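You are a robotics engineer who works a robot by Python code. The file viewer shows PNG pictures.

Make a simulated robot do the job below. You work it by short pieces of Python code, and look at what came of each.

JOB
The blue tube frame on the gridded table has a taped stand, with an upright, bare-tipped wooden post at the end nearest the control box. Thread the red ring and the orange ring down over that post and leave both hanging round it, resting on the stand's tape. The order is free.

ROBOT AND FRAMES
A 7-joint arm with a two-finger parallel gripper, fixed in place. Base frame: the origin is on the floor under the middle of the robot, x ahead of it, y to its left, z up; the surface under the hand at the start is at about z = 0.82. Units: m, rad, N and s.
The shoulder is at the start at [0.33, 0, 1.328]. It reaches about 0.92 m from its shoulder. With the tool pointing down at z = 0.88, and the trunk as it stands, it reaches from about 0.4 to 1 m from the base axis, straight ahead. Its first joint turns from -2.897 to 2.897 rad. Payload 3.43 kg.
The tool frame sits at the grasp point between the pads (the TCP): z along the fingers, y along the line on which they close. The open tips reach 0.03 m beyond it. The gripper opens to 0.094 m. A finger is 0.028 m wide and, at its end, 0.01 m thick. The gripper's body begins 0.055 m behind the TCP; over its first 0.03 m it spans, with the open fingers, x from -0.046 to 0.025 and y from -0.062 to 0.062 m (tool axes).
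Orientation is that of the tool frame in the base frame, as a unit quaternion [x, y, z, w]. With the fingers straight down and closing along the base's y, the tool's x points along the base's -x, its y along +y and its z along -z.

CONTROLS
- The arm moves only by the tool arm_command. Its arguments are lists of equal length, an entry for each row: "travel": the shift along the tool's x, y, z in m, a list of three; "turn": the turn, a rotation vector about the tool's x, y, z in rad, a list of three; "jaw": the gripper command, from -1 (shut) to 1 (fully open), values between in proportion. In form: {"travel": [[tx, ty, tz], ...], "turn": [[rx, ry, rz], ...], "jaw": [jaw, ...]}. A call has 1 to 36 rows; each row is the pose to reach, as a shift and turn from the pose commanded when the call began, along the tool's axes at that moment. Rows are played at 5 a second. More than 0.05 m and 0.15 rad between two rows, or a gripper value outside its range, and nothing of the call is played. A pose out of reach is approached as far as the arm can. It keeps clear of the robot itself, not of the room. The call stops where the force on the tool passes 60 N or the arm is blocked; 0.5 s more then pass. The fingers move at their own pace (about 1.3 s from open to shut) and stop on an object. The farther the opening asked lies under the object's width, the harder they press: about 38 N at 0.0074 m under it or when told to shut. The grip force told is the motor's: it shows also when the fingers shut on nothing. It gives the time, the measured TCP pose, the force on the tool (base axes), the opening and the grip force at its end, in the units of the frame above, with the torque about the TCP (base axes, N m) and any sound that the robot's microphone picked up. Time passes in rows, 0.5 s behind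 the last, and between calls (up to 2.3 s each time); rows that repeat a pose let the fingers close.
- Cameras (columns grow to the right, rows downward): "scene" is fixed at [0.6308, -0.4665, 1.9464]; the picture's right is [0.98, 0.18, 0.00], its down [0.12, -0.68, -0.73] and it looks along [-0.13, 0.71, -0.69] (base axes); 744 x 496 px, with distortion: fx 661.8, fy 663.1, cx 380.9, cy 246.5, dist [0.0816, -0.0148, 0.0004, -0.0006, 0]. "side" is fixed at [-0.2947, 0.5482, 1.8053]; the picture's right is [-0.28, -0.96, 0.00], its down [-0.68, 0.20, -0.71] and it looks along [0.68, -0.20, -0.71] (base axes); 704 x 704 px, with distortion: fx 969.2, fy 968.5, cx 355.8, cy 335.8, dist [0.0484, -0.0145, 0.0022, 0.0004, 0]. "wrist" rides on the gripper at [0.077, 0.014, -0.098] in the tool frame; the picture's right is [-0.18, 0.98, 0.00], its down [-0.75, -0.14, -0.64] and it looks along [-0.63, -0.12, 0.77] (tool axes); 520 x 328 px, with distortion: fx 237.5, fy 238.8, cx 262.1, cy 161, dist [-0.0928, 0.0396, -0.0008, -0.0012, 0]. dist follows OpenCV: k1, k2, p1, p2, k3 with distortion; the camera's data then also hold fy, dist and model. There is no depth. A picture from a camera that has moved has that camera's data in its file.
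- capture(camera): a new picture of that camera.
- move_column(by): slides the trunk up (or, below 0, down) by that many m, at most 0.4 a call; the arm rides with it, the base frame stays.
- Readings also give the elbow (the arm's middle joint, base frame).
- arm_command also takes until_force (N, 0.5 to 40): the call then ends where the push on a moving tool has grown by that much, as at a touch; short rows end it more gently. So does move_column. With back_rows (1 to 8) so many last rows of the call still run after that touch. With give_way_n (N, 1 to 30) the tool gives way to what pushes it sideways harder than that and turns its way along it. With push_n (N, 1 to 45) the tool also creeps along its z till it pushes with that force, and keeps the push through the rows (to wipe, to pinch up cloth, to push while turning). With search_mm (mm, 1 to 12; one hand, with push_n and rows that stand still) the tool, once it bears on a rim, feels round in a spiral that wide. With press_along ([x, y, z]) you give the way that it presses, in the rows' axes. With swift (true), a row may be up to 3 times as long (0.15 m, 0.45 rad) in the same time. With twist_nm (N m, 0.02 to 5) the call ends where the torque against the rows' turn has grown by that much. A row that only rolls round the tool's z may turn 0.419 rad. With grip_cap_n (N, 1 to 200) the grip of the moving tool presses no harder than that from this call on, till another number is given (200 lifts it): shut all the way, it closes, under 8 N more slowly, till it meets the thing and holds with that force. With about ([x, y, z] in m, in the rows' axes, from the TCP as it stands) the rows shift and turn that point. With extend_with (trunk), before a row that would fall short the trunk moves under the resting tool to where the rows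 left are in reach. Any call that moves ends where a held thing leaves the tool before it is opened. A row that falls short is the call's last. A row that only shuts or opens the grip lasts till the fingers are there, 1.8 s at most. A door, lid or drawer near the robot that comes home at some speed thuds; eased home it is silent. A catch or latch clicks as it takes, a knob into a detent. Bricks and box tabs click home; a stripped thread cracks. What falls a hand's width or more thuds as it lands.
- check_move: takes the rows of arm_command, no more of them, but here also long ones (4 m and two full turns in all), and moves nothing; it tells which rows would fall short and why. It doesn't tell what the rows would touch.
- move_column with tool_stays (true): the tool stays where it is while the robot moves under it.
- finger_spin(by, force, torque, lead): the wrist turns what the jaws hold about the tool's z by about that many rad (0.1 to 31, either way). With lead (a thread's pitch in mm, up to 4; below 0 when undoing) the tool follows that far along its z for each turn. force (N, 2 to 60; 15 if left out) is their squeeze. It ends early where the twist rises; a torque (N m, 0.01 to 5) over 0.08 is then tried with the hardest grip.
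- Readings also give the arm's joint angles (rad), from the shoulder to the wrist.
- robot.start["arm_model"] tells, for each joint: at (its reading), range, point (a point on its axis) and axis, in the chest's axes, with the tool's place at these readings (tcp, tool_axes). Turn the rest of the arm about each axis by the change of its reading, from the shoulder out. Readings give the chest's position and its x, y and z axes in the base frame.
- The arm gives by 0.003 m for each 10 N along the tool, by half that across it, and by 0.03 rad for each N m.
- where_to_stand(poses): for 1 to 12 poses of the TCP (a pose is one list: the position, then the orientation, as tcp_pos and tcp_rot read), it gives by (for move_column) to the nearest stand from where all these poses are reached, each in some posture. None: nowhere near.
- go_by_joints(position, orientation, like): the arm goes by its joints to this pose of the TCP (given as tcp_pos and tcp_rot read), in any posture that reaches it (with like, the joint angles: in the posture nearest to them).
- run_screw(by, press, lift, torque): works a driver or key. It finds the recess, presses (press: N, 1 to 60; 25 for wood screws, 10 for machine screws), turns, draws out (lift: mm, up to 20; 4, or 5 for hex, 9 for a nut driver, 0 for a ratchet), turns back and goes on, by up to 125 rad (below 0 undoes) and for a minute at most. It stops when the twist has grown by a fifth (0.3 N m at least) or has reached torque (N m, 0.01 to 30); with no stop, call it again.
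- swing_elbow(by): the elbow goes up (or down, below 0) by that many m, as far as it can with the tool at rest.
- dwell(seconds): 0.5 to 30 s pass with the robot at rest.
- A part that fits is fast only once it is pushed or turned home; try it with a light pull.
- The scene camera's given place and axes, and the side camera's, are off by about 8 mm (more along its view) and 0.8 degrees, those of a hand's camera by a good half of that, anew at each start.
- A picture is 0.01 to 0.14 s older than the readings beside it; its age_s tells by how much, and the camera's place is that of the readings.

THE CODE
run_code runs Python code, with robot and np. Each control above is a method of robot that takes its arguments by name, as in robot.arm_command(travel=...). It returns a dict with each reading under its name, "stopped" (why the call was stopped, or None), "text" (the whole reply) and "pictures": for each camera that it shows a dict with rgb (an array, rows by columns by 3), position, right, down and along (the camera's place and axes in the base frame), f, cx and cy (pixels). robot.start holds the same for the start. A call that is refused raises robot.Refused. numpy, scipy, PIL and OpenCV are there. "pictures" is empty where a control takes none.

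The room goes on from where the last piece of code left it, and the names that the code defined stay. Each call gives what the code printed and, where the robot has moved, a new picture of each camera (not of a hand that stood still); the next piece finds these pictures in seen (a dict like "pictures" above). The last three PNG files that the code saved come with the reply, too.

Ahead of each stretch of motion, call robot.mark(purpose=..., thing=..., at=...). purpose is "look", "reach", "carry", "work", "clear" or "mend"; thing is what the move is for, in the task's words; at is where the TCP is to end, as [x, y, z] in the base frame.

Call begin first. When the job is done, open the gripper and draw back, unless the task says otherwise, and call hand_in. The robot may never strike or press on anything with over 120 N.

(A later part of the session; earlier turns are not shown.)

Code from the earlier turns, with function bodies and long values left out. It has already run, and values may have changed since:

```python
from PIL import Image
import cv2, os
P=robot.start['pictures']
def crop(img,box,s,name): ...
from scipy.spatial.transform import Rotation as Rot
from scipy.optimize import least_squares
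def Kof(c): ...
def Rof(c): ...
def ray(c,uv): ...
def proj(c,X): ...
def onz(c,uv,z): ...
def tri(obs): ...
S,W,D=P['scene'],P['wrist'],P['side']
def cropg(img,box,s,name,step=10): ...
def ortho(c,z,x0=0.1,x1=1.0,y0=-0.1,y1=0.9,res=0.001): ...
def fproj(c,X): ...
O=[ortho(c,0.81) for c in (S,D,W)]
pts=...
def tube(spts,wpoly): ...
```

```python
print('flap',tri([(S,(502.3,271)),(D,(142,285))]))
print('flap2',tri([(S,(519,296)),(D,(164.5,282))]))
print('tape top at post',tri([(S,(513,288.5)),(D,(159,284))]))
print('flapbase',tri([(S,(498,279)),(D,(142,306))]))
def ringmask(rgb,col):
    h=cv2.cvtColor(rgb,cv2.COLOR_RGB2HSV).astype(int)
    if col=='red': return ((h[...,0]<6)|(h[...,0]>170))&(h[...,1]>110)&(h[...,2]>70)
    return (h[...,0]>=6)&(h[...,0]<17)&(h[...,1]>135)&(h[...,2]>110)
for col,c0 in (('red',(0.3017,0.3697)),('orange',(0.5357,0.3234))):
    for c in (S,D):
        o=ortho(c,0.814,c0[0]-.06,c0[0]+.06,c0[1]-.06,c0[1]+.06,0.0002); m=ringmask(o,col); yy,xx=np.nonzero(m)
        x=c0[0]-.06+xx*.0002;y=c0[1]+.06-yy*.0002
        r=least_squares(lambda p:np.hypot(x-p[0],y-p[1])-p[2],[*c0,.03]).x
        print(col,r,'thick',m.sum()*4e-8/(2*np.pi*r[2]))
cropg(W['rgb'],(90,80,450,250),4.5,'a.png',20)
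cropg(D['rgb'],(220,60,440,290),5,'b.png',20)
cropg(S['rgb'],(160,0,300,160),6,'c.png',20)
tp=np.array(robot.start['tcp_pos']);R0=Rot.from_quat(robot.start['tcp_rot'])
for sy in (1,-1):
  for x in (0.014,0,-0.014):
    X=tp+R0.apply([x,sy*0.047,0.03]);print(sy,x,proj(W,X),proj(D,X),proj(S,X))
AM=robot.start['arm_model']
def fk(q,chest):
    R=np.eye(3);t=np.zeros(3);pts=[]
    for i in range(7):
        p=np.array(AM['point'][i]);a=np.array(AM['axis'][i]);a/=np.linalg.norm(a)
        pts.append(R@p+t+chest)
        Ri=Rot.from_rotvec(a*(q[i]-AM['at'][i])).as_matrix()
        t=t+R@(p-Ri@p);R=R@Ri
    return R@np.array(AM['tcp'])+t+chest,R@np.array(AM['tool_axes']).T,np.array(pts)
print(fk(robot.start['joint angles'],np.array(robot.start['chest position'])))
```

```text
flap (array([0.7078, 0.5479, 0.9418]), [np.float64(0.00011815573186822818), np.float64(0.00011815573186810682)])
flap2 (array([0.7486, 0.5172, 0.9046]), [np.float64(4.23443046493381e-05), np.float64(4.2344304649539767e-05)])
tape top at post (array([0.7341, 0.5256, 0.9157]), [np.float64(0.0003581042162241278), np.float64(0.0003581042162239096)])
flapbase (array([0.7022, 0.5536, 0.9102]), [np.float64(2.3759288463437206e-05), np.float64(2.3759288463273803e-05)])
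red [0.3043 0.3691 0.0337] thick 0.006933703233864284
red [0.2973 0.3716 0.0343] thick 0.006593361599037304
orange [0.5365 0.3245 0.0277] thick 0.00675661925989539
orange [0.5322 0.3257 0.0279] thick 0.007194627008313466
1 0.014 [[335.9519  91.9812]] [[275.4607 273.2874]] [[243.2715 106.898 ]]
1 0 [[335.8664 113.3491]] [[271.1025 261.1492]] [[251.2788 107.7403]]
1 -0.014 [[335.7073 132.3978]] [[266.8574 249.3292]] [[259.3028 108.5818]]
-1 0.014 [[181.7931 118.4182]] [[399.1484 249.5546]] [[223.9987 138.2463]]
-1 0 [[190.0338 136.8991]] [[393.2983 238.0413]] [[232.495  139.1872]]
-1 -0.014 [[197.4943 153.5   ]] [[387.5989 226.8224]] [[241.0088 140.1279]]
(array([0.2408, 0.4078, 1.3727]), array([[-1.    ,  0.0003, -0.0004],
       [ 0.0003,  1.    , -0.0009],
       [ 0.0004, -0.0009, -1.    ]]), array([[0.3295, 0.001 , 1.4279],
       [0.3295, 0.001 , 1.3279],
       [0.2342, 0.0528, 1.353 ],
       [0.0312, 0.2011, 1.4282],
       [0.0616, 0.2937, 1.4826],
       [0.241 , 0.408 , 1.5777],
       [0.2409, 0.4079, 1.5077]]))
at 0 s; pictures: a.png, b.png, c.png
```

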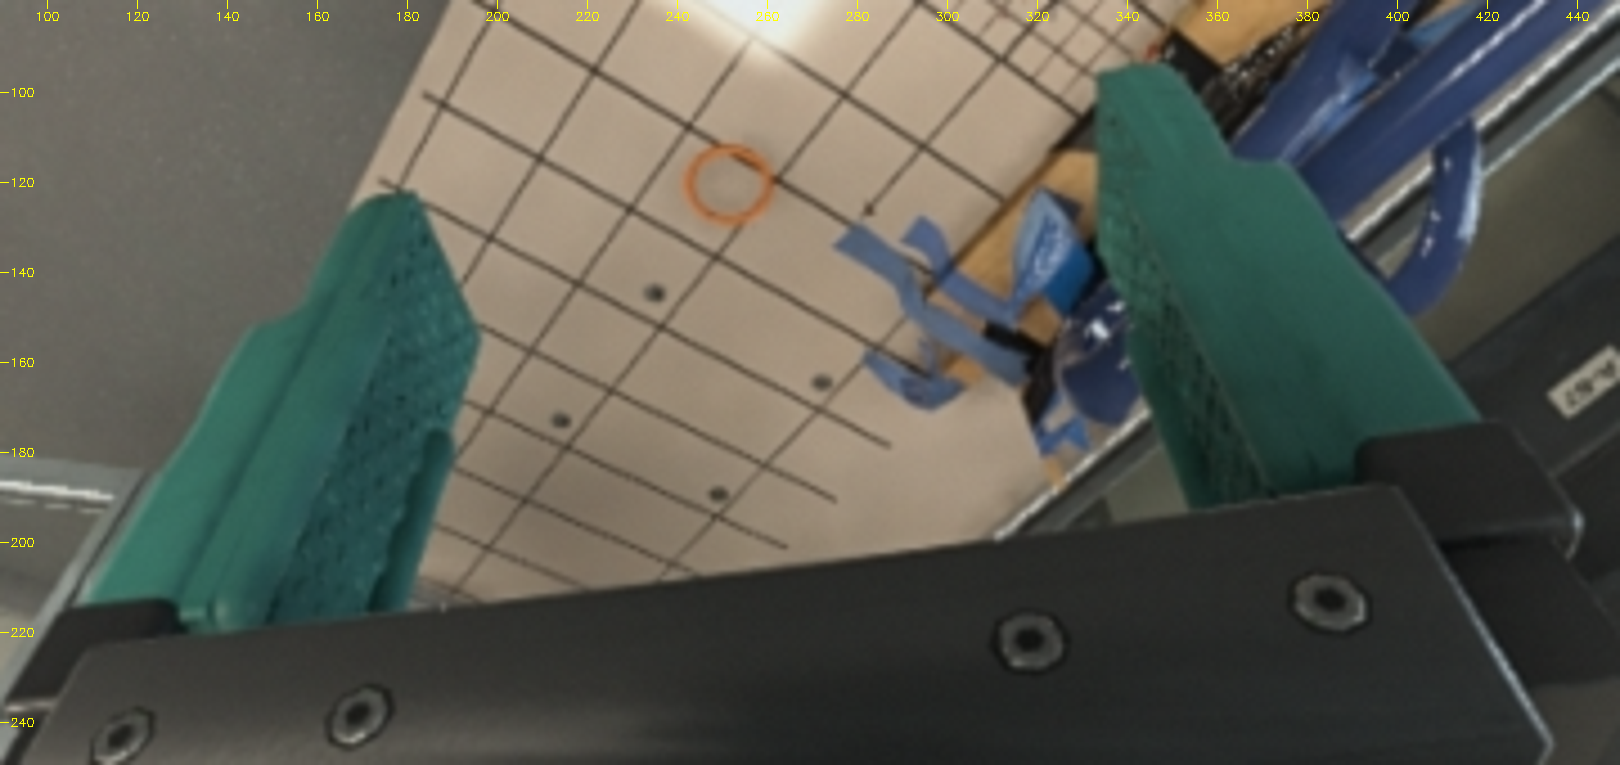

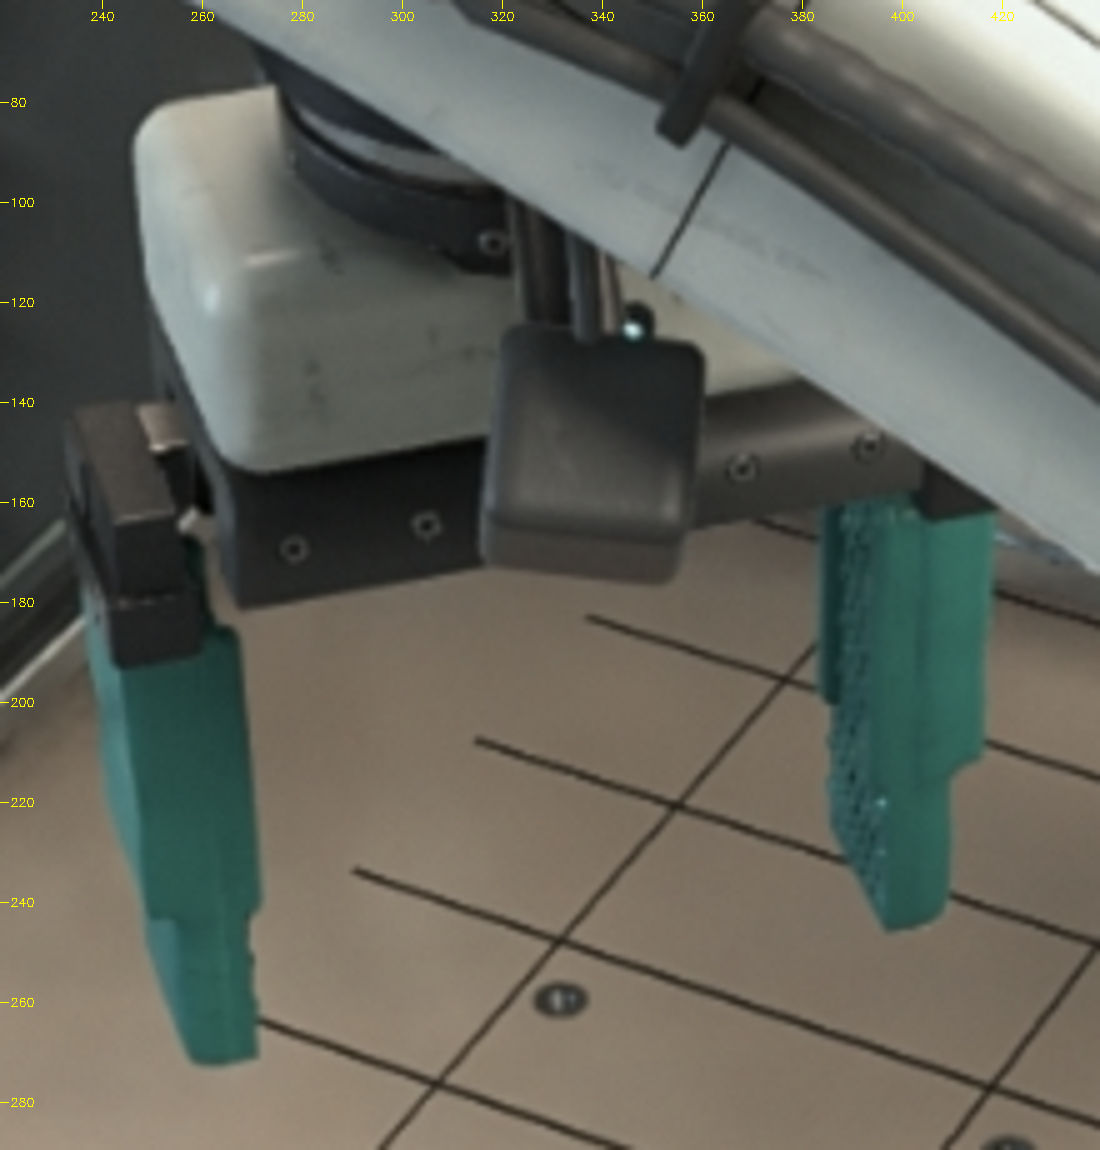

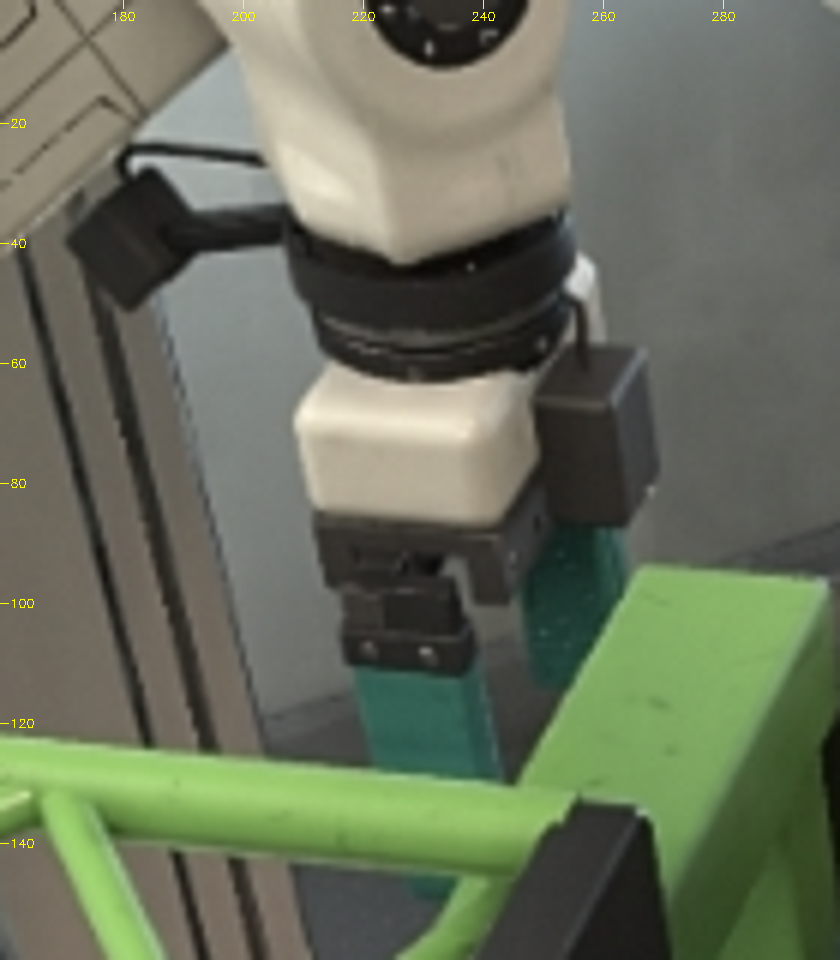

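```python
def Rdown(yaw): return Rot.from_euler('z',yaw,degrees=True)*Rot.from_quat([0,1,0,0])
def ikstep(q,chest,p,R):
    q=np.array(q,float)
    for it in range(8):
        p0,R0_,_=fk(q,chest);e=np.r_[p-p0,Rot.from_matrix(R.as_matrix()@R0_.T).as_rotvec()]
        J=np.zeros((6,7))
        for i in range(7):
            dq=q.copy();dq[i]+=1e-5;p1,R1,_=fk(dq,chest);J[:,i]=np.r_[p1-p0,Rot.from_matrix(R1@R0_.T).as_rotvec()]/1e-5
        q+=J.T@np.linalg.solve(J@J.T+1e-5*np.eye(6),e)
    return q
frame=np.vstack([np.linspace([0.45,0.50,1.18],[0.2,0.74,1.18],20),np.linspace([0.45,0.50,1.18],[0.47,0.49,1.11],5),np.linspace([0.46,0.5,1.12],[0.255,0.643,1.10],15),np.linspace([0.46,0.69,1.05],[0.55,0.63,1.07],6)])
def clear(pts,p):
    seg=np.vstack([np.linspace(pts[1],pts[3],15),np.linspace(pts[3],pts[5],15),np.linspace(pts[5],p,10)])
    return np.min(np.linalg.norm(seg[:,None]-frame[None],axis=-1))
def sim(q,chest,way,yaw=0,n=4):
    p=fk(q,chest)[0]
    for w in way:
        for k,pp in enumerate(np.linspace(p,w,n*4+1)[1:]):
            q=ikstep(q,chest,pp,Rdown(yaw))
            if k%4==3:
                a,_,pts=fk(q,chest);print(a.round(3),'elbow',pts[3].round(3),'q',q.round(2),'clr',round(clear(pts,a),3))
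        p=np.array(w)
    return q
ch=np.array(robot.start['chest position'])
way=[[0.30,0.37,0.93],[0.30,0.37,0.845],[0.36,0.33,0.93],[0.66,0.33,1.0],[0.73,0.45,1.02],[0.72,0.538,1.01],[0.72,0.538,0.94]]
sim(robot.start['joint angles'],ch,way,0,3)
print(robot.check_move(travel=[R0.inv().apply(np.array(w)-tp).tolist() for w in way],turn=[[0,0,0]]*len(way),jaw=[1]*len(way))['text'])
print(robot.where_to_stand(poses=[w+[0,1,0,0] for w in way])['text'])
for p in [(482,242),(460,268),(480,279),(484,260)]:
    print(p,[onz(S,p,z).round(3) for z in (0.9,0.92,0.95)])
```

```text
[0.261 0.395 1.225] elbow [0.013 0.197 1.339] q [-2.68  1.57  1.28  1.91 -1.67 -1.84  0.76] clr 0.212
[0.28  0.383 1.078] elbow [0.016 0.188 1.252] q [-2.71  1.36  1.54  2.   -1.39 -1.68  0.72] clr 0.2
[0.3  0.37 0.93] elbow [0.037 0.173 1.172] q [-2.72  1.16  1.8   1.92 -1.11 -1.51  0.74] clr 0.198
[0.3   0.37  0.902] elbow [0.042 0.169 1.159] q [-2.72  1.13  1.84  1.87 -1.06 -1.47  0.76] clr 0.198
[0.3   0.37  0.873] elbow [0.048 0.166 1.147] q [-2.72  1.09  1.88  1.82 -1.02 -1.42  0.78] clr 0.202
[0.3   0.37  0.845] elbow [0.055 0.163 1.134] q [-2.72  1.06  1.92  1.76 -0.99 -1.37  0.8 ] clr 0.209
[0.32  0.357 0.873] elbow [0.054 0.169 1.141] q [-2.7   1.07  1.89  1.87 -1.   -1.44  0.72] clr 0.201
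[0.34  0.343 0.902] elbow [0.056 0.177 1.146] q [-2.68  1.09  1.86  1.96 -1.01 -1.51  0.63] clr 0.196
[0.36 0.33 0.93] elbow [0.061 0.189 1.15 ] q [-2.64  1.1   1.82  2.05 -1.04 -1.58  0.54] clr 0.193
[0.46  0.33  0.953] elbow [0.138 0.257 1.136] q [-2.33  1.04  1.69  2.01 -1.04 -1.7   0.32] clr 0.16
[0.56  0.33  0.977] elbow [0.233 0.307 1.137] q [-1.99  1.03  1.53  1.89 -1.06 -1.76  0.17] clr 0.173
[0.66 0.33 1.  ] elbow [0.333 0.332 1.156] q [-1.67  1.07  1.4   1.68 -1.08 -1.77  0.09] clr 0.166
[0.683 0.37  1.007] elbow [0.356 0.339 1.174] q [-1.6   1.12  1.35  1.5  -1.1  -1.74  0.19] clr 0.15
[0.707 0.41  1.013] elbow [0.384 0.344 1.192] q [-1.52  1.17  1.31  1.31 -1.11 -1.7   0.3 ] clr 0.141
[0.73 0.45 1.02] elbow [0.417 0.345 1.212] q [-1.42  1.22  1.26  1.08 -1.12 -1.66  0.42] clr 0.141
[0.727 0.479 1.017] elbow [0.424 0.345 1.219] q [-1.4   1.24  1.25  0.96 -1.12 -1.63  0.51] clr 0.138
[0.723 0.509 1.013] elbow [0.437 0.344 1.228] q [-1.37  1.26  1.23  0.81 -1.12 -1.59  0.61] clr 0.136
[0.72  0.538 1.01 ] elbow [0.456 0.341 1.239] q [-1.31  1.29  1.21  0.62 -1.12 -1.55  0.74] clr 0.141
[0.72  0.538 0.987] elbow [0.461 0.336 1.23 ] q [-1.3   1.27  1.21  0.58 -1.11 -1.5   0.76] clr 0.141
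[0.72  0.538 0.963] elbow [0.468 0.331 1.222] q [-1.27  1.25  1.21  0.52 -1.1  -1.46  0.78] clr 0.144
[0.72  0.538 0.94 ] elbow [0.477 0.324 1.215] q [-1.24  1.22  1.21  0.45 -1.1  -1.41  0.82] clr 0.148
every row is in reach
by: -0.1
(482, 242) [array([0.661, 0.676, 0.9  ]), array([0.66 , 0.654, 0.92 ]), array([0.659, 0.621, 0.95 ])]
(460, 268) [array([0.619, 0.582, 0.9  ]), array([0.619, 0.562, 0.92 ]), array([0.619, 0.532, 0.95 ])]
(480, 279) [array([0.664, 0.557, 0.9  ]), array([0.664, 0.537, 0.92 ]), array([0.663, 0.508, 0.95 ])]
(484, 260) [array([0.669, 0.617, 0.9  ]), array([0.668, 0.597, 0.92 ]), array([0.667, 0.566, 0.95 ])]
at 0 s; pictures: scene, wrist, side
```

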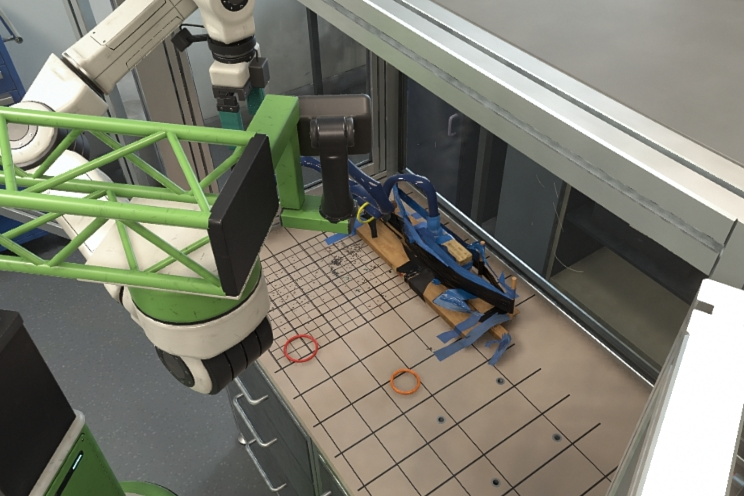

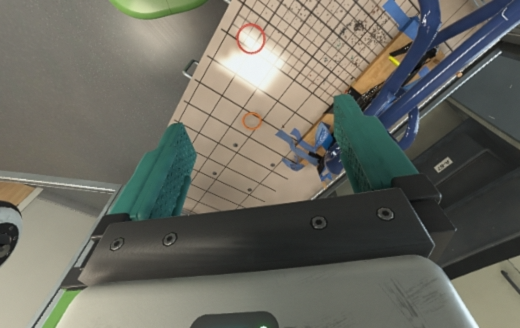

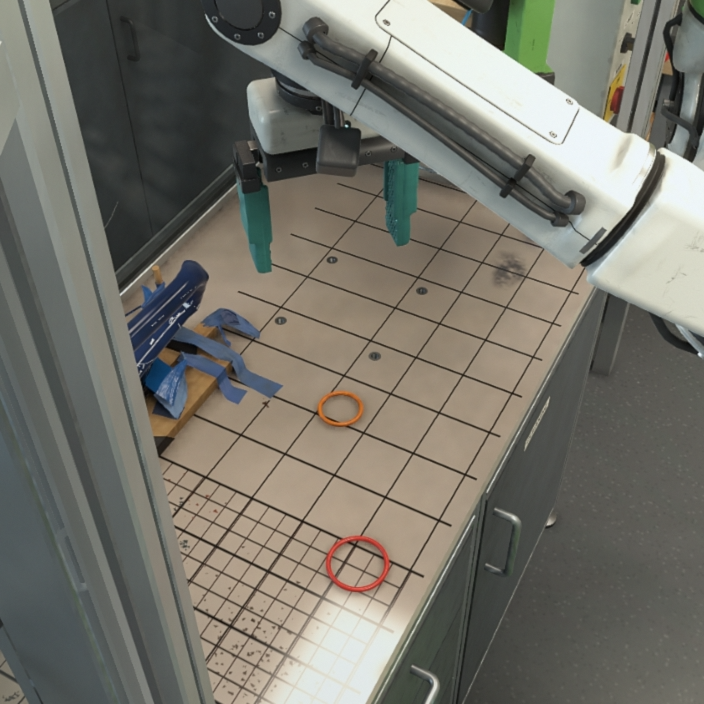

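```python
from scipy.interpolate import CubicSpline, BSpline
from scipy.spatial.transform import Slerp
st={'last':robot.start}; LOG=[robot.start]
def show(r):
    print({k:r[k] for k in r if k in ('stopped','clock','tcp_pos','tcp_rot','force','gripper_width','grip_force','elbow','joint angles','chest position')})
def bez(ctrl,n=400):
    c=np.array(ctrl,float);k=min(3,len(c)-1)
    t=np.r_[[0]*k,np.linspace(0,1,len(c)-k+1),[1]*k]
    return BSpline(t,c,k)(np.linspace(0,1,n))
def rows(ctrl,Rt,jaw,n=None,vmax=0.042,jaw0=None,hold=0):
    p0=np.array(st['last']['tcp_pos']);Rc=Rot.from_quat(st['last']['tcp_rot'])
    path=bez([p0]+list(ctrl));s=np.r_[0,np.cumsum(np.linalg.norm(np.diff(path,axis=0),axis=1))]
    if n is None: n=max(3,int(np.ceil(s[-1]*1.34/vmax)))
    u=np.linspace(0,1,1001);v=np.clip(np.minimum(u,1-u)/0.25,0,1);v=v*v*(3-2*v);cs=np.cumsum(v);cs/=cs[-1]
    f=np.interp(np.arange(1,n+1)/n,u,cs)
    pp=np.stack([np.interp(f*s[-1],s,path[:,i]) for i in range(3)],-1)
    rv=np.zeros(3) if Rt is None else (Rc.inv()*Rt).as_rotvec()
    tr=Rc.inv().apply(pp-p0).tolist();tu=[(rv*x).tolist() for x in f]
    j=[float(jaw)]*n if jaw0 is None else [float(jaw0+(jaw-jaw0)*x) for x in f]
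    return dict(travel=tr+[tr[-1]]*hold,turn=tu+[tu[-1]]*hold,jaw=j+[j[-1]]*hold)
def do(rw,**kw):
    r=robot.arm_command(**rw,**kw);st['last']=r;LOG.append(r);show(r);return r
robot.mark(purpose='reach',thing='red ring',at=[0.301,0.370,0.845])
r=robot.move_column(by=-0.1);st['last']=r;show(r)
rw=rows([[0.298,0.372,1.03],[0.301,0.370,0.90]],Rdown(-30),1)
c=robot.check_move(**rw)['text'];print(c)
if 'every row' in c and r['stopped'] is None: r=do(rw);print(r['pictures'].keys())
```

```text
{'stopped': None, 'clock': 1.8, 'tcp_pos': [0.2415, 0.4066, 1.2721], 'tcp_rot': [0.0, 1.0, 0.0, 0.001], 'force': [0.5, -1.0, -0.8], 'gripper_width': 0.0941, 'grip_force': 0.0, 'joint angles': [-2.642, 1.796, 1.096, 1.648, -1.859, -2.012, 0.874], 'elbow': [0.0325, 0.1988, 1.329], 'chest position': [0.33, 0.0003, 1.2284]}
every row is in reach
{'stopped': None, 'clock': 4.6, 'tcp_pos': [0.302, 0.3696, 0.9003], 'tcp_rot': [0.259, 0.966, -0.001, -0.002], 'force': [-0.1, -0.1, 0.4], 'gripper_width': 0.0941, 'grip_force': 0.1, 'joint angles': [-2.674, 1.363, 1.763, 1.995, -1.3, -1.491, 1.171], 'elbow': [0.0261, 0.1955, 1.147], 'chest position': [0.3306, 0.0005, 1.2275]}
dict_keys([])
at 5 s; pictures: scene, wrist, side
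```

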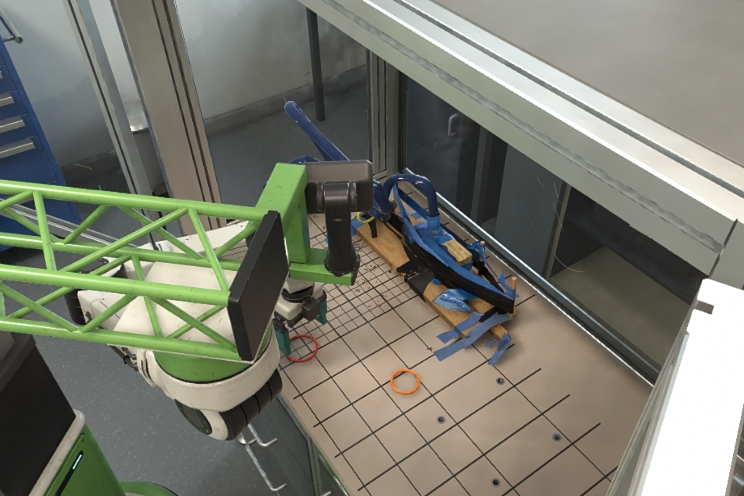

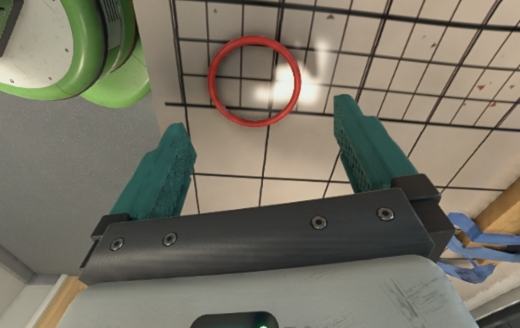

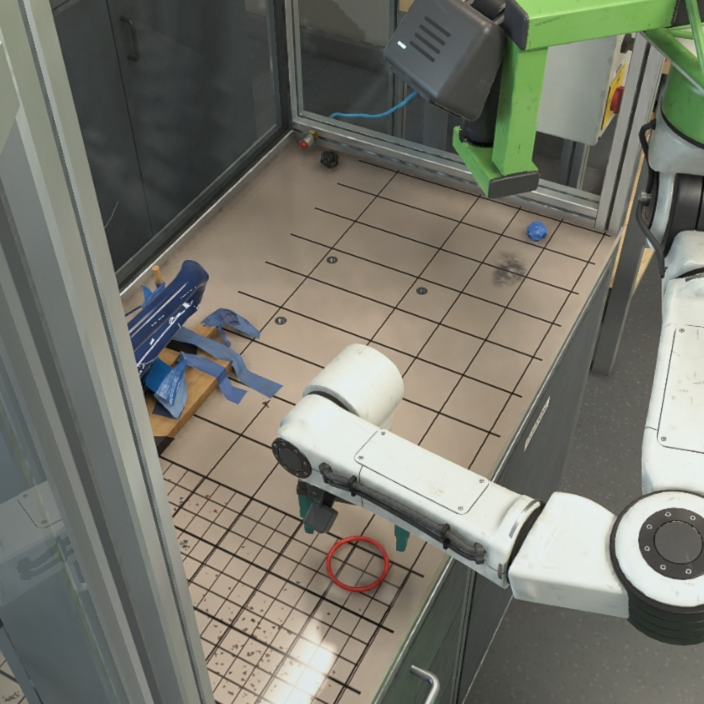

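```python
V1=dict(seen); W1=V1['wrist'];D1=V1['side'];S1=V1['scene']; pose1=st['last']
print({a:b for a,b in W1.items() if a!='rgb'})
eu=np.array([1,-1,0])/2**.5;ev=np.array([1,1,0])/2**.5
def patch(c,X,h=0.02,res=0.0005):
    a=np.arange(-h,h+1e-9,res);U,Vv=np.meshgrid(a,a);Pn=X+U.reshape(-1,1)*eu+Vv.reshape(-1,1)*ev
    uv=fproj(c,Pn).reshape(U.shape+(2,)).astype(np.float32)
    return a,cv2.remap(c['rgb'],uv[...,0],uv[...,1],cv2.INTER_CUBIC)
def big(c,z=0.812):
    us=np.arange(-0.25,0.55,0.001);vs=np.arange(0.95,0.35,-0.001);U,Vv=np.meshgrid(us,vs)
    Pn=np.array([0,0,z])+U.reshape(-1,1)*eu+Vv.reshape(-1,1)*ev
    uv=fproj(c,Pn).reshape(U.shape+(2,)).astype(np.float32)
    return cv2.remap(c['rgb'],uv[...,0],uv[...,1],cv2.INTER_CUBIC)
Image.fromarray(np.vstack([np.hstack([big(S),big(D)]),np.hstack([big(W),big(W1)])])).save('a.png')
cropg(W1['rgb'],(140,0,420,230),5,'b.png',20)
cropg(D1['rgb'],(270,470,440,610),7,'c.png',10)
```

```text
{'position': array([0.2411, 0.4205, 0.9986]), 'right': array([ 0.6518,  0.7584, -0.0038]), 'down': array([ 0.5851, -0.4996,  0.6387]), 'along': array([ 0.4825, -0.4185, -0.7694]), 'f': 237.5, 'cx': 262.1, 'cy': 161.0, 'fy': 238.8, 'dist': array([-0.0928,  0.0396, -0.0008, -0.0012,  0.    ]), 'model': 'radial', 'age_s': 0.036}
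at 5 s; pictures: a.png, b.png, c.png
```

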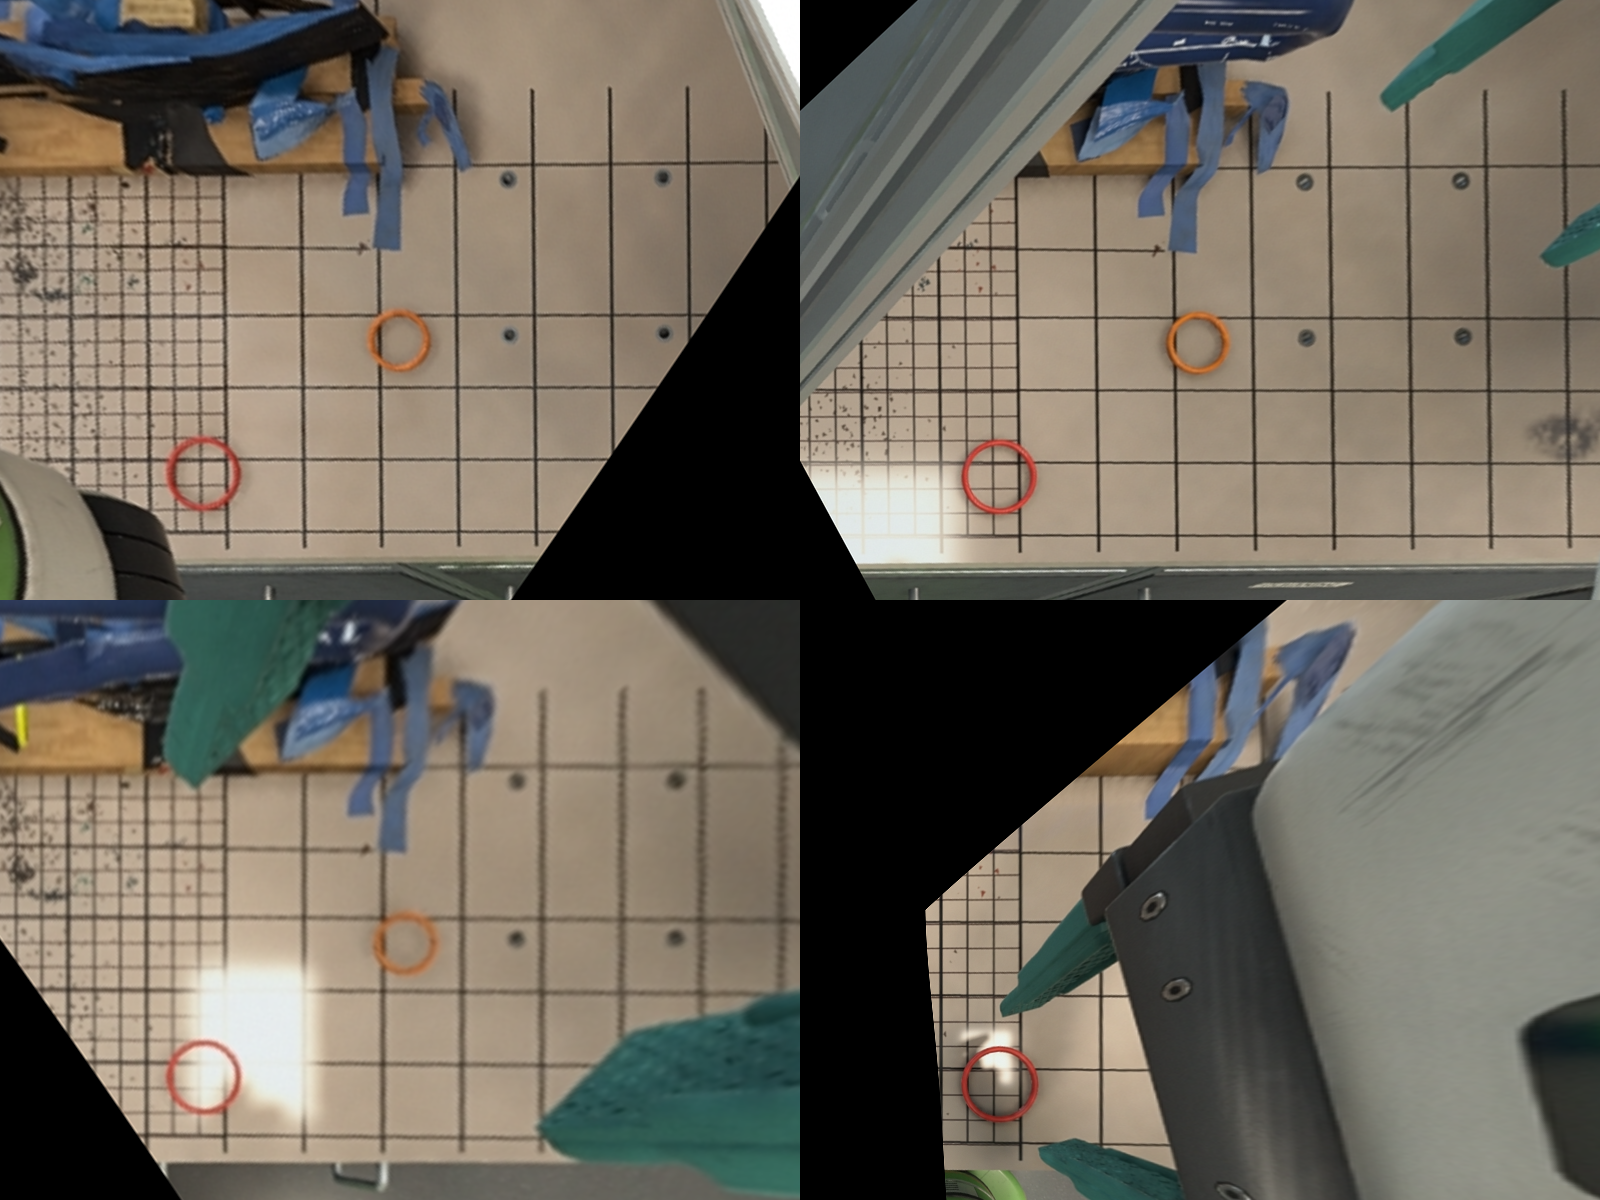

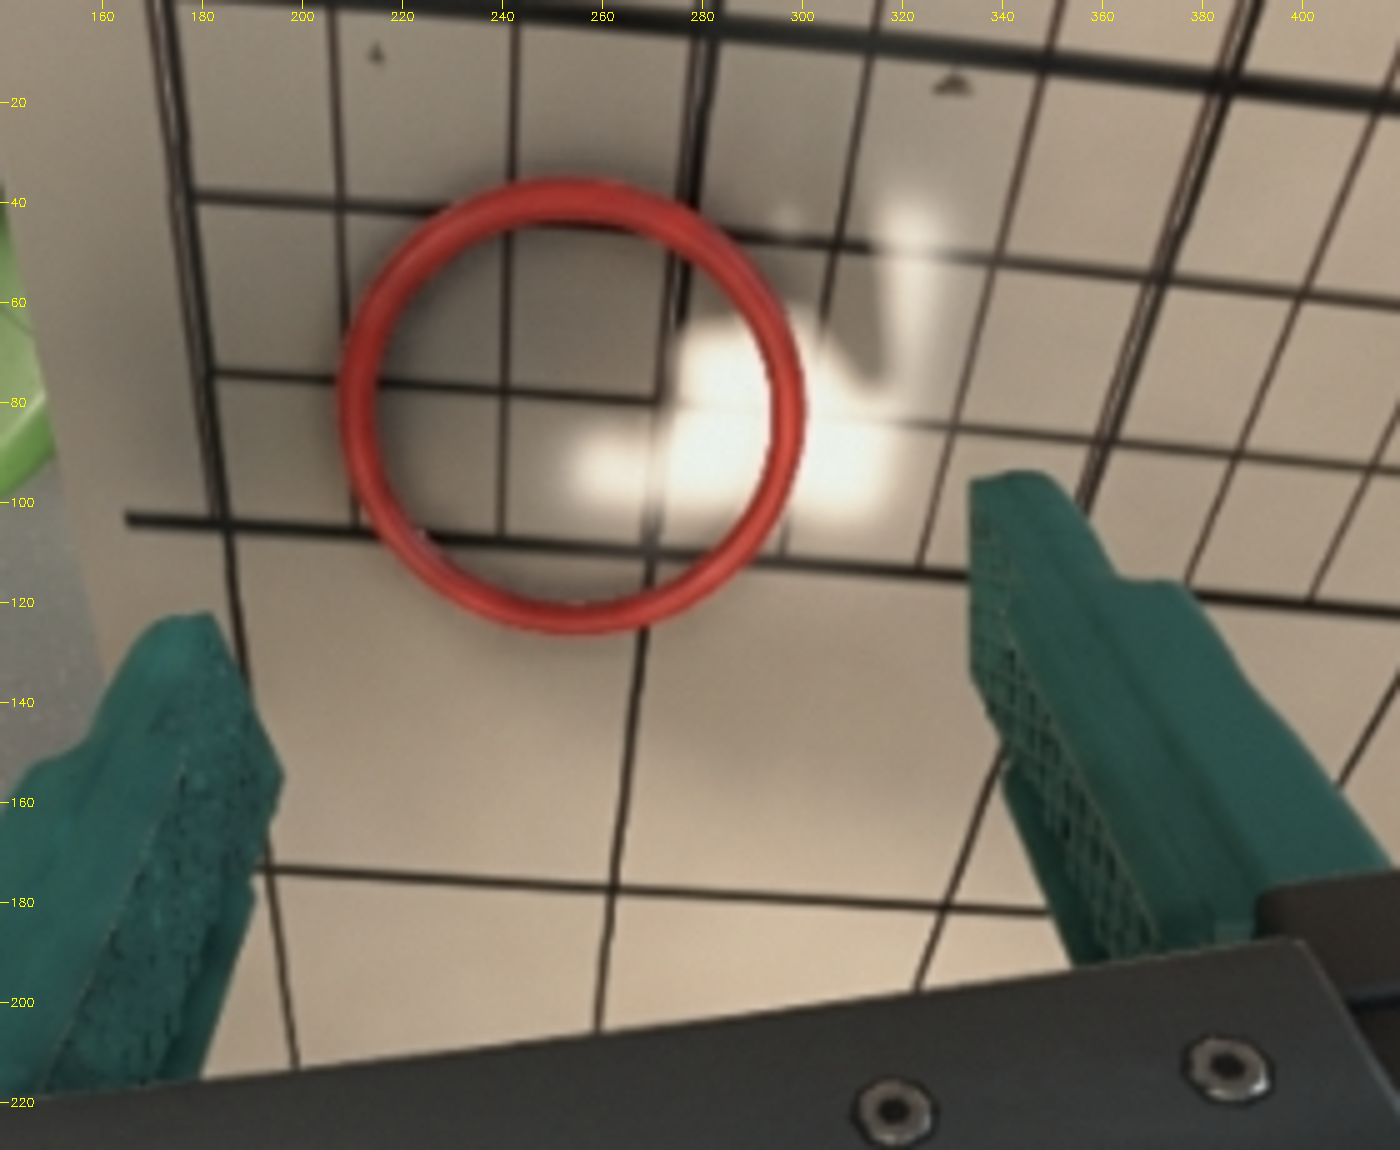

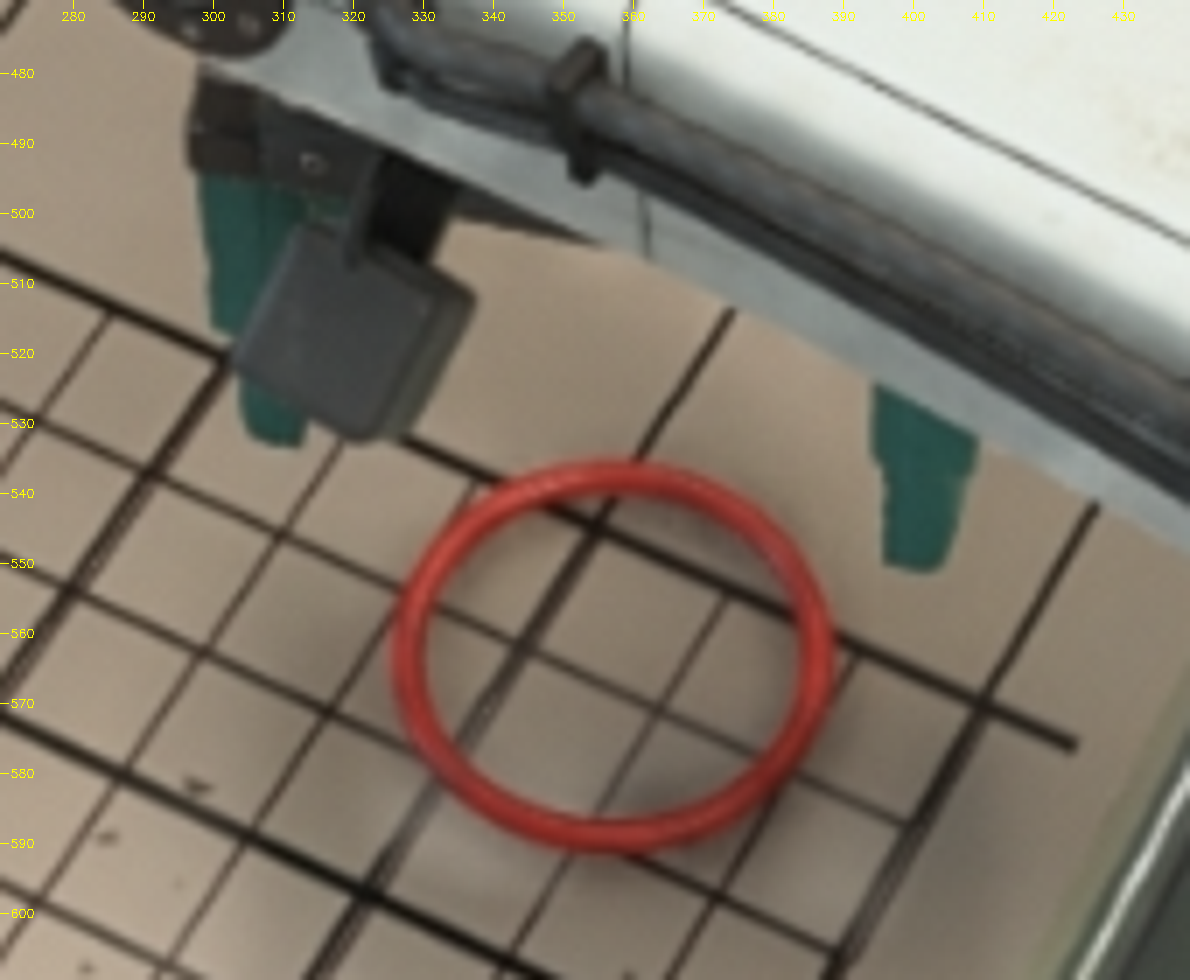

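```python
from scipy.ndimage import gaussian_filter1d
def cross(c,X,h=0.012):
    X=np.array(X,float)
    for it in range(2):
        a,im=patch(c,X,h);g=im.astype(float).mean(-1)
        hsv=cv2.cvtColor(im,cv2.COLOR_RGB2HSV)
        ok=((im[...,0].astype(int)-im[...,2]>8)&(hsv[...,1]<100)&(g>60))
        n=len(a);q=n//4
        if min(ok[:q,:q].mean(),ok[-q:,:q].mean(),ok[:q,-q:].mean(),ok[-q:,-q:].mean())<0.95: return None
        if ((hsv[...,1]>130)&(hsv[...,2]>110)).mean()>0.003: return None
        out=[]
        for ax in (0,1):
            pr=gaussian_filter1d(np.median(g,axis=ax),1.5);bg=np.linspace(pr[:3].mean(),pr[-3:].mean(),n);d=bg-pr
            if d.max()<18: return None
            w=np.clip(d-0.4*d.max(),0,None);out.append((w*a).sum()/w.sum())
        X=X+out[0]*eu+out[1]*ev
    return fproj(c,X)[0]
views={'S':('scene',S),'D':('side',D),'W':('wrist',W),'W1':('wrist',W1)}
init={'S':([148,226,304,381,458,535,613,689],[532,460,387,315,247,163]),'D':([140,219,297,376,454,532,611,688],[536,464,391,318,250,166]),'W':([146,225,304,383,462,542,622,702],[537,464,391,318,249,165]),'W1':([141,221,302],[543,470,396,322,252])}
OBS=[]
for vn,(us,vs) in init.items():
    for i,u in enumerate(us):
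        for j,v in enumerate(vs):
            uv=cross(views[vn][1],np.array([0,0,0.812])+(-0.25+u*.001)*eu+(0.95-v*.001)*ev)
            if uv is not None: OBS.append((vn,(i,j),uv))
print({vn:sum(o[0]==vn for o in OBS) for vn in views});print([o for o in OBS if o[0]=='W1'])
have={(o[0],o[1]) for o in OBS}
for k,uv in [((1,0),(184.8,104.6)),((2,1),(262.2,177.4)),((2,2),(328.3,181.2)),((2,0),(193.3,173.6)),((1,1),(270,110)),((0,2),(385,15.5))]:
    if ('W1',k) not in have: OBS.append(('W1',k,np.array(uv)))
def corr(c,d):
    c2=dict(c);R=Rof(c);u,_,vt=np.linalg.svd(R);R=u@vt;c2['position']=c['position']+R.T@d[:3];R2=Rot.from_rotvec(d[3:6]).as_matrix()@R
    c2['right'],c2['down'],c2['along']=R2;return c2
def toolpt(r,x): return np.array(r['tcp_pos'])+Rot.from_quat(r['tcp_rot']).apply(x)
# fingertip inner corners: (view, reading, sx, sy, pixel)
FT=[('W',robot.start,1,1,(333.2,95.7)),('W',robot.start,-1,1,(333.2,135)),('W',robot.start,1,-1,(181.5,122)),('W',robot.start,-1,-1,(196.2,155)),
    ('D',robot.start,1,1,(271,270.8)),('D',robot.start,1,-1,(396.8,245.5)),('D',robot.start,-1,-1,(385.5,224)),('D',pose1,1,1,(312.5,533.3)),('D',pose1,1,-1,(395.7,550.3))]
ZT=[0.82,0.01]
def BA():
    keys=sorted({o[1] for o in OBS if sum(p[1]==o[1] for p in OBS)>1});ki={k:i for i,k in enumerate(keys)}
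    wv=[v for v in views if views[v][0]=='wrist']
    X0=np.array([next(onz(views[o[0]][1],o[2],0.812)[:2] for o in OBS if o[1]==k) for k in keys])
    nb=21+6*len(wv)
    def cams(p):
        C={}
        for v,(t,c) in views.items():
            d=p[{'scene':slice(0,6),'side':slice(6,12),'wrist':slice(12,18)}[t]].copy()
            if t=='wrist': d=d+p[21+6*wv.index(v):27+6*wv.index(v)]
            C[v]=corr(c,d)
        return C
    ob={v:([ki[o[1]] for o in OBS if o[0]==v and o[1] in ki],np.array([o[2] for o in OBS if o[0]==v and o[1] in ki])) for v in views}
    def res(p,det=False):
        C=cams(p);X=np.c_[p[nb:].reshape(-1,2),np.full(len(keys),p[18])];R=[];dd={}
        for v in views:
            if len(ob[v][0]): e=(fproj(C[v],X[ob[v][0]])-ob[v][1]);dd[v]=e.std().round(2);e=e.ravel()/0.3;R.append(e/(1+e*e/4)**.25)
        for v,r,sx,sy,uv in FT:
            c=corr(views[v][1],p[12:18]) if views[v][0]=='wrist' else C[v]
            e=fproj(c,toolpt(r,[sx*p[19],sy*p[20],0.03]))[0]-uv;R.append(e/1.2);dd[(v,sx,sy,r['clock'])]=e.round(1)
        sg=np.r_[[.006]*3,[.009]*3,[.006]*3,[.009]*3,[.0035]*3,[.005]*3]
        R+=[p[:18]/sg,[(p[18]-ZT[0])/ZT[1],(p[19]-.014)/.001,(p[20]-.047)/.0005],p[21:nb]/np.tile([.0006]*3+[.002]*3,len(wv))]
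        return dd if det else np.concatenate(R)
    p0=np.r_[np.zeros(18),0.812,.014,.047,np.zeros(6*len(wv)),X0.ravel()]
    s=least_squares(res,p0,x_scale=0.01);p=s.x;sd=np.sqrt(np.diag(np.linalg.inv(s.jac.T@s.jac)))
    print(res(p,True));print(p[:18].reshape(3,6),p[18:21],'sd z',sd[18]);print(p[21:nb].reshape(-1,6))
    return p,cams(p),{k:np.r_[p[nb:].reshape(-1,2)[i],p[18]] for k,i in ki.items()}
pb,C,G=BA()
def ringfit(c,col,c0,z):
    o=ortho(c,z,c0[0]-.05,c0[0]+.05,c0[1]-.05,c0[1]+.05,0.0002); m=ringmask(o,col); yy,xx=np.nonzero(m)
    x=c0[0]-.05+xx*.0002;y=c0[1]+.05-yy*.0002
    r=least_squares(lambda p:np.hypot(x-p[0],y-p[1])-p[2],[*c0[:2],.03]).x
    return r,round(m.sum()*4e-8/(2*np.pi*r[2]),4)
for v in C: print(v,ringfit(C[v],'red',(0.30,0.37),pb[18]+.003))
for v in 'SD': print(v,ringfit(C[v],'orange',(0.535,0.325),pb[18]+.003))
print('post',tri([(C['S'],(513.8,277.8)),(C['D'],(155,267))]))
```

```text
{'S': 29, 'D': 34, 'W': 27, 'W1': 6}
[('W1', (0, 3), array([482.1055,  26.6562])), ('W1', (1, 0), array([184.1164, 104.5913])), ('W1', (1, 3), array([425.978 , 122.8729])), ('W1', (1, 4), array([493.9212, 128.3723])), ('W1', (2, 1), array([262.0456, 177.458 ])), ('W1', (2, 2), array([328.6113, 181.0469]))]
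{'S': np.float64(0.03), 'D': np.float64(0.04), 'W': np.float64(0.04), 'W1': np.float64(0.05), ('W', 1, 1, 0.0): array([-0.5,  0.1]), ('W', -1, 1, 0.0): array([-0.4, -0.4]), ('W', 1, -1, 0.0): array([-0.4, -0.6]), ('W', -1, -1, 0.0): array([-0.1,  0.2]), ('D', 1, 1, 0.0): array([ 0.5, -0.4]), ('D', 1, -1, 0.0): array([-0.2,  0.5]), ('D', -1, -1, 0.0): array([-0.4, -0.3]), ('D', 1, 1, 4.6): array([-0.3, -0.6]), ('D', 1, -1, 4.6): array([-1. , -1.1])}
[[-0.0031  0.0007 -0.0036 -0.006   0.0055 -0.0091]
 [ 0.0004  0.0033  0.0012 -0.0015 -0.0023 -0.0047]
 [ 0.0008  0.0004 -0.0036 -0.0096 -0.0034  0.0016]] [0.8192 0.0138 0.0475] sd z 0.0014595978269065773
[[-0.0001 -0.0002  0.     -0.0019  0.0005  0.0002]
 [ 0.0006  0.0005 -0.0001  0.0008 -0.0021 -0.    ]]
S (array([0.2907, 0.3715, 0.0339]), np.float64(0.007))
D (array([0.2906, 0.3718, 0.034 ]), np.float64(0.0065))
W (array([0.2909, 0.3717, 0.034 ]), np.float64(0.0028))
W1 (array([0.2907, 0.3719, 0.0338]), np.float64(0.0061))
S (array([0.5232, 0.3244, 0.0277]), np.float64(0.0068))
D (array([0.5231, 0.3251, 0.0277]), np.float64(0.0071))
post (array([0.72  , 0.5225, 0.9567]), [np.float64(0.00020113303943642926), np.float64(0.00020113303943623248)])
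at 5 s; pictures: none, as the robot has not moved
```

```python
robot.mark(purpose='reach',thing='red ring',at=[0.2907,0.3718,0.850])
r=do(rows([[0.292,0.3716,0.878],[0.2907,0.3718,0.865],[0.2907,0.3718,0.850]],Rdown(-30),1,n=8),until_force=4)
print(r['text'])
```

```text
{'stopped': None, 'clock': 7.4, 'tcp_pos': [0.2889, 0.3743, 0.8496], 'tcp_rot': [0.259, 0.966, 0.0, 0.002], 'force': [0.4, -0.5, -0.6], 'gripper_width': 0.0941, 'grip_force': 0.0, 'joint angles': [-2.702, 1.297, 1.841, 1.923, -1.218, -1.419, 1.237], 'elbow': [0.0247, 0.1857, 1.1185], 'chest position': [0.3306, 0.0005, 1.2275]}
clock: 7.4
tcp_pos: [0.2889, 0.3743, 0.8496]
tcp_rot: [0.259, 0.966, 0.0, 0.002]
force: [0.4, -0.5, -0.6]
moment: [0.02, -0.01, -0.05]
gripper_width: 0.0941
grip_force: 0.0
joint angles: [-2.702, 1.297, 1.841, 1.923, -1.218, -1.419, 1.237]
elbow: [0.0247, 0.1857, 1.1185]
joints allow a turn about the tool's z of: [1.745, -4.538]
trunk travel left (down, up): [-0.423, 0.187]
chest position: [0.3306, 0.0005, 1.2275]
chest axes: [[1.0, 0.0, 0.0], [0.0, 1.0, -0.0001], [0.0, 0.0001, 1.0]]
at 7 s; pictures: scene, wrist, side
```

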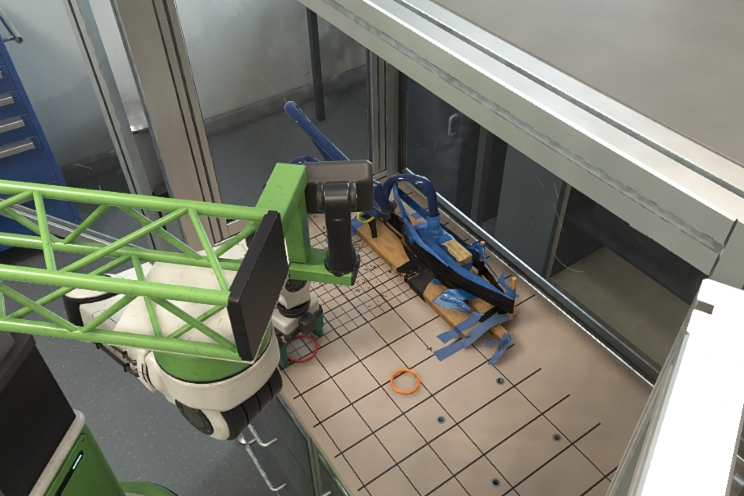

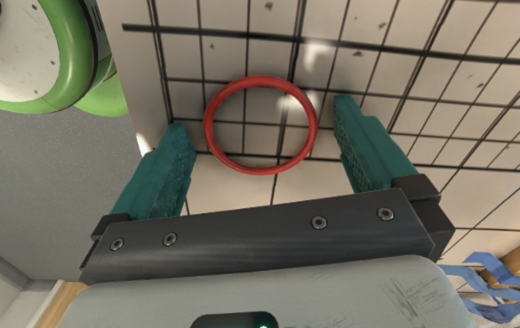

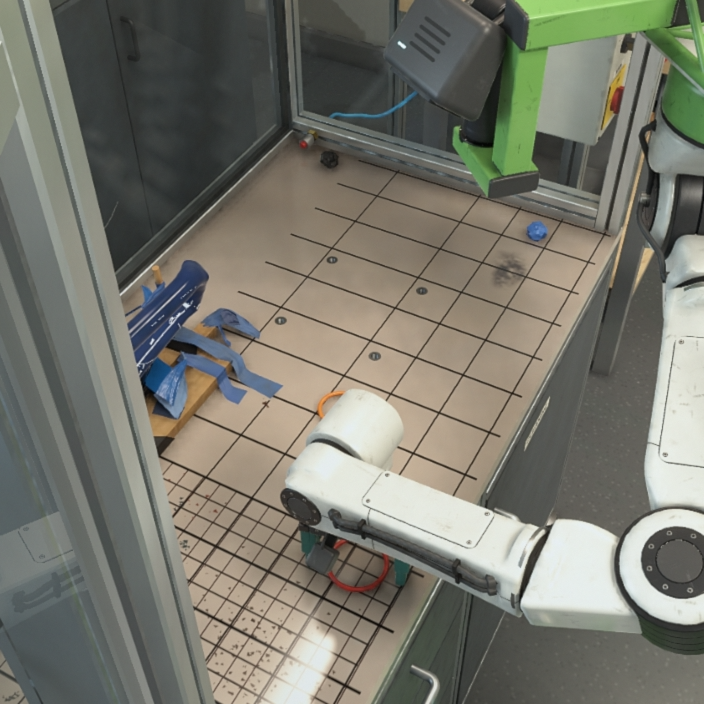

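```python
def addview(name,c,keys=None):
    views[name]=('wrist',c);cc=corr(c,pb[12:18]);n=[]
    for k,X in G.items():
        if keys and k not in keys: continue
        uv0=fproj(cc,X)[0]
        if not(5<uv0[0]<515 and 5<uv0[1]<323): continue
        uv=cross(cc,X)
        if uv is not None: OBS.append((name,k,uv));n.append((k,uv.round(1),(uv-uv0).round(1)))
    print(n)
W2=seen['wrist'];pose2=st['last'];addview('W2',W2)
pb,C,G=BA()
def toolof(c_corr,c_nom,r):
    # tool pose implied by a refined camera pose
    cn=corr(c_nom,pb[12:18]);Rt=Rot.from_quat(r['tcp_rot']).as_matrix();M=Rof(c_corr).T@Rof(cn)
    return c_corr['position']+M@(np.array(r['tcp_pos'])-cn['position']),Rot.from_matrix(M@Rt)
print(W2['position'],toolpt(pose2,[0.077,0.014,-0.098]),W1['position'],toolpt(pose1,[0.077,0.014,-0.098]),W['position'],toolpt(robot.start,[0.077,0.014,-0.098]))
rr=ringfit(C['W2'],'red',(0.29,0.372),pb[18]+.003);print(rr)
p,R=toolof(C['W2'],W2,pose2);print(p,R.inv().apply(np.r_[rr[0][:2],pb[18]+.003]-p))
for f in FT[:4]: print([onz(C['W2'],f[4],z) for z in (pb[18],pb[18]+.002)])
cropg(W2['rgb'],(140,40,420,230),5,'b.png',20)
cropg(seen['side']['rgb'],(280,500,440,610),7,'c.png',10)
cropg(seen['scene']['rgb'],(260,290,350,380),10,'a.png',10)
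```

```text
[((0, 1), array([296.5,  39.3]), array([-0.2, -0.9])), ((0, 2), array([424.8,  53.1]), array([-1.3, -0.7])), ((1, 3), array([459. , 167.2]), array([-0.9, -1.5])), ((2, 4), array([472. , 228.3]), array([-0.8, -1.3]))]
{'S': np.float64(0.03), 'D': np.float64(0.03), 'W': np.float64(0.04), 'W1': np.float64(0.08), 'W2': np.float64(0.07), ('W', 1, 1, 0.0): array([-0.5, -0. ]), ('W', -1, 1, 0.0): array([-0.4, -0.5]), ('W', 1, -1, 0.0): array([-0.4, -0.7]), ('W', -1, -1, 0.0): array([-0.1,  0.2]), ('D', 1, 1, 0.0): array([ 0.5, -0.4]), ('D', 1, -1, 0.0): array([-0.2,  0.5]), ('D', -1, -1, 0.0): array([-0.4, -0.4]), ('D', 1, 1, 4.6): array([-0.3, -0.8]), ('D', 1, -1, 4.6): array([-1. , -1.3])}
[[-0.0031  0.001  -0.0044 -0.006   0.0054 -0.0089]
 [ 0.0005  0.0033  0.0005 -0.0014 -0.0021 -0.0047]
 [ 0.0007  0.0004 -0.0036 -0.0097 -0.0038  0.0012]] [0.8186 0.0139 0.0475] sd z 0.0013839926529421506
[[-0.0001 -0.0002  0.     -0.0019  0.0007  0.0004]
 [ 0.0007  0.0002  0.0003  0.0004 -0.002   0.0005]
 [ 0.      0.0003 -0.0004  0.0005 -0.0003 -0.0008]]
[0.229  0.4245 0.9475] [0.2289 0.425  0.9473] [0.2411 0.4205 0.9986] [0.2428 0.4203 0.9985] [0.1643 0.4225 1.4716] [0.1642 0.4212 1.4709]
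(array([0.2906, 0.3722, 0.0339]), np.float64(0.0063))
[0.289  0.3743 0.8501] [-0.0023 -0.0011  0.0285]
[array([0.301 , 0.4208, 0.8186]), array([0.2999, 0.4209, 0.8206])]
[array([0.3256, 0.4067, 0.8186]), array([0.3241, 0.407 , 0.8206])]
[array([0.2533, 0.3375, 0.8186]), array([0.253 , 0.3388, 0.8206])]
[array([0.277 , 0.3238, 0.8186]), array([0.2762, 0.3254, 0.8206])]
at 7 s; pictures: b.png, c.png, a.png
```

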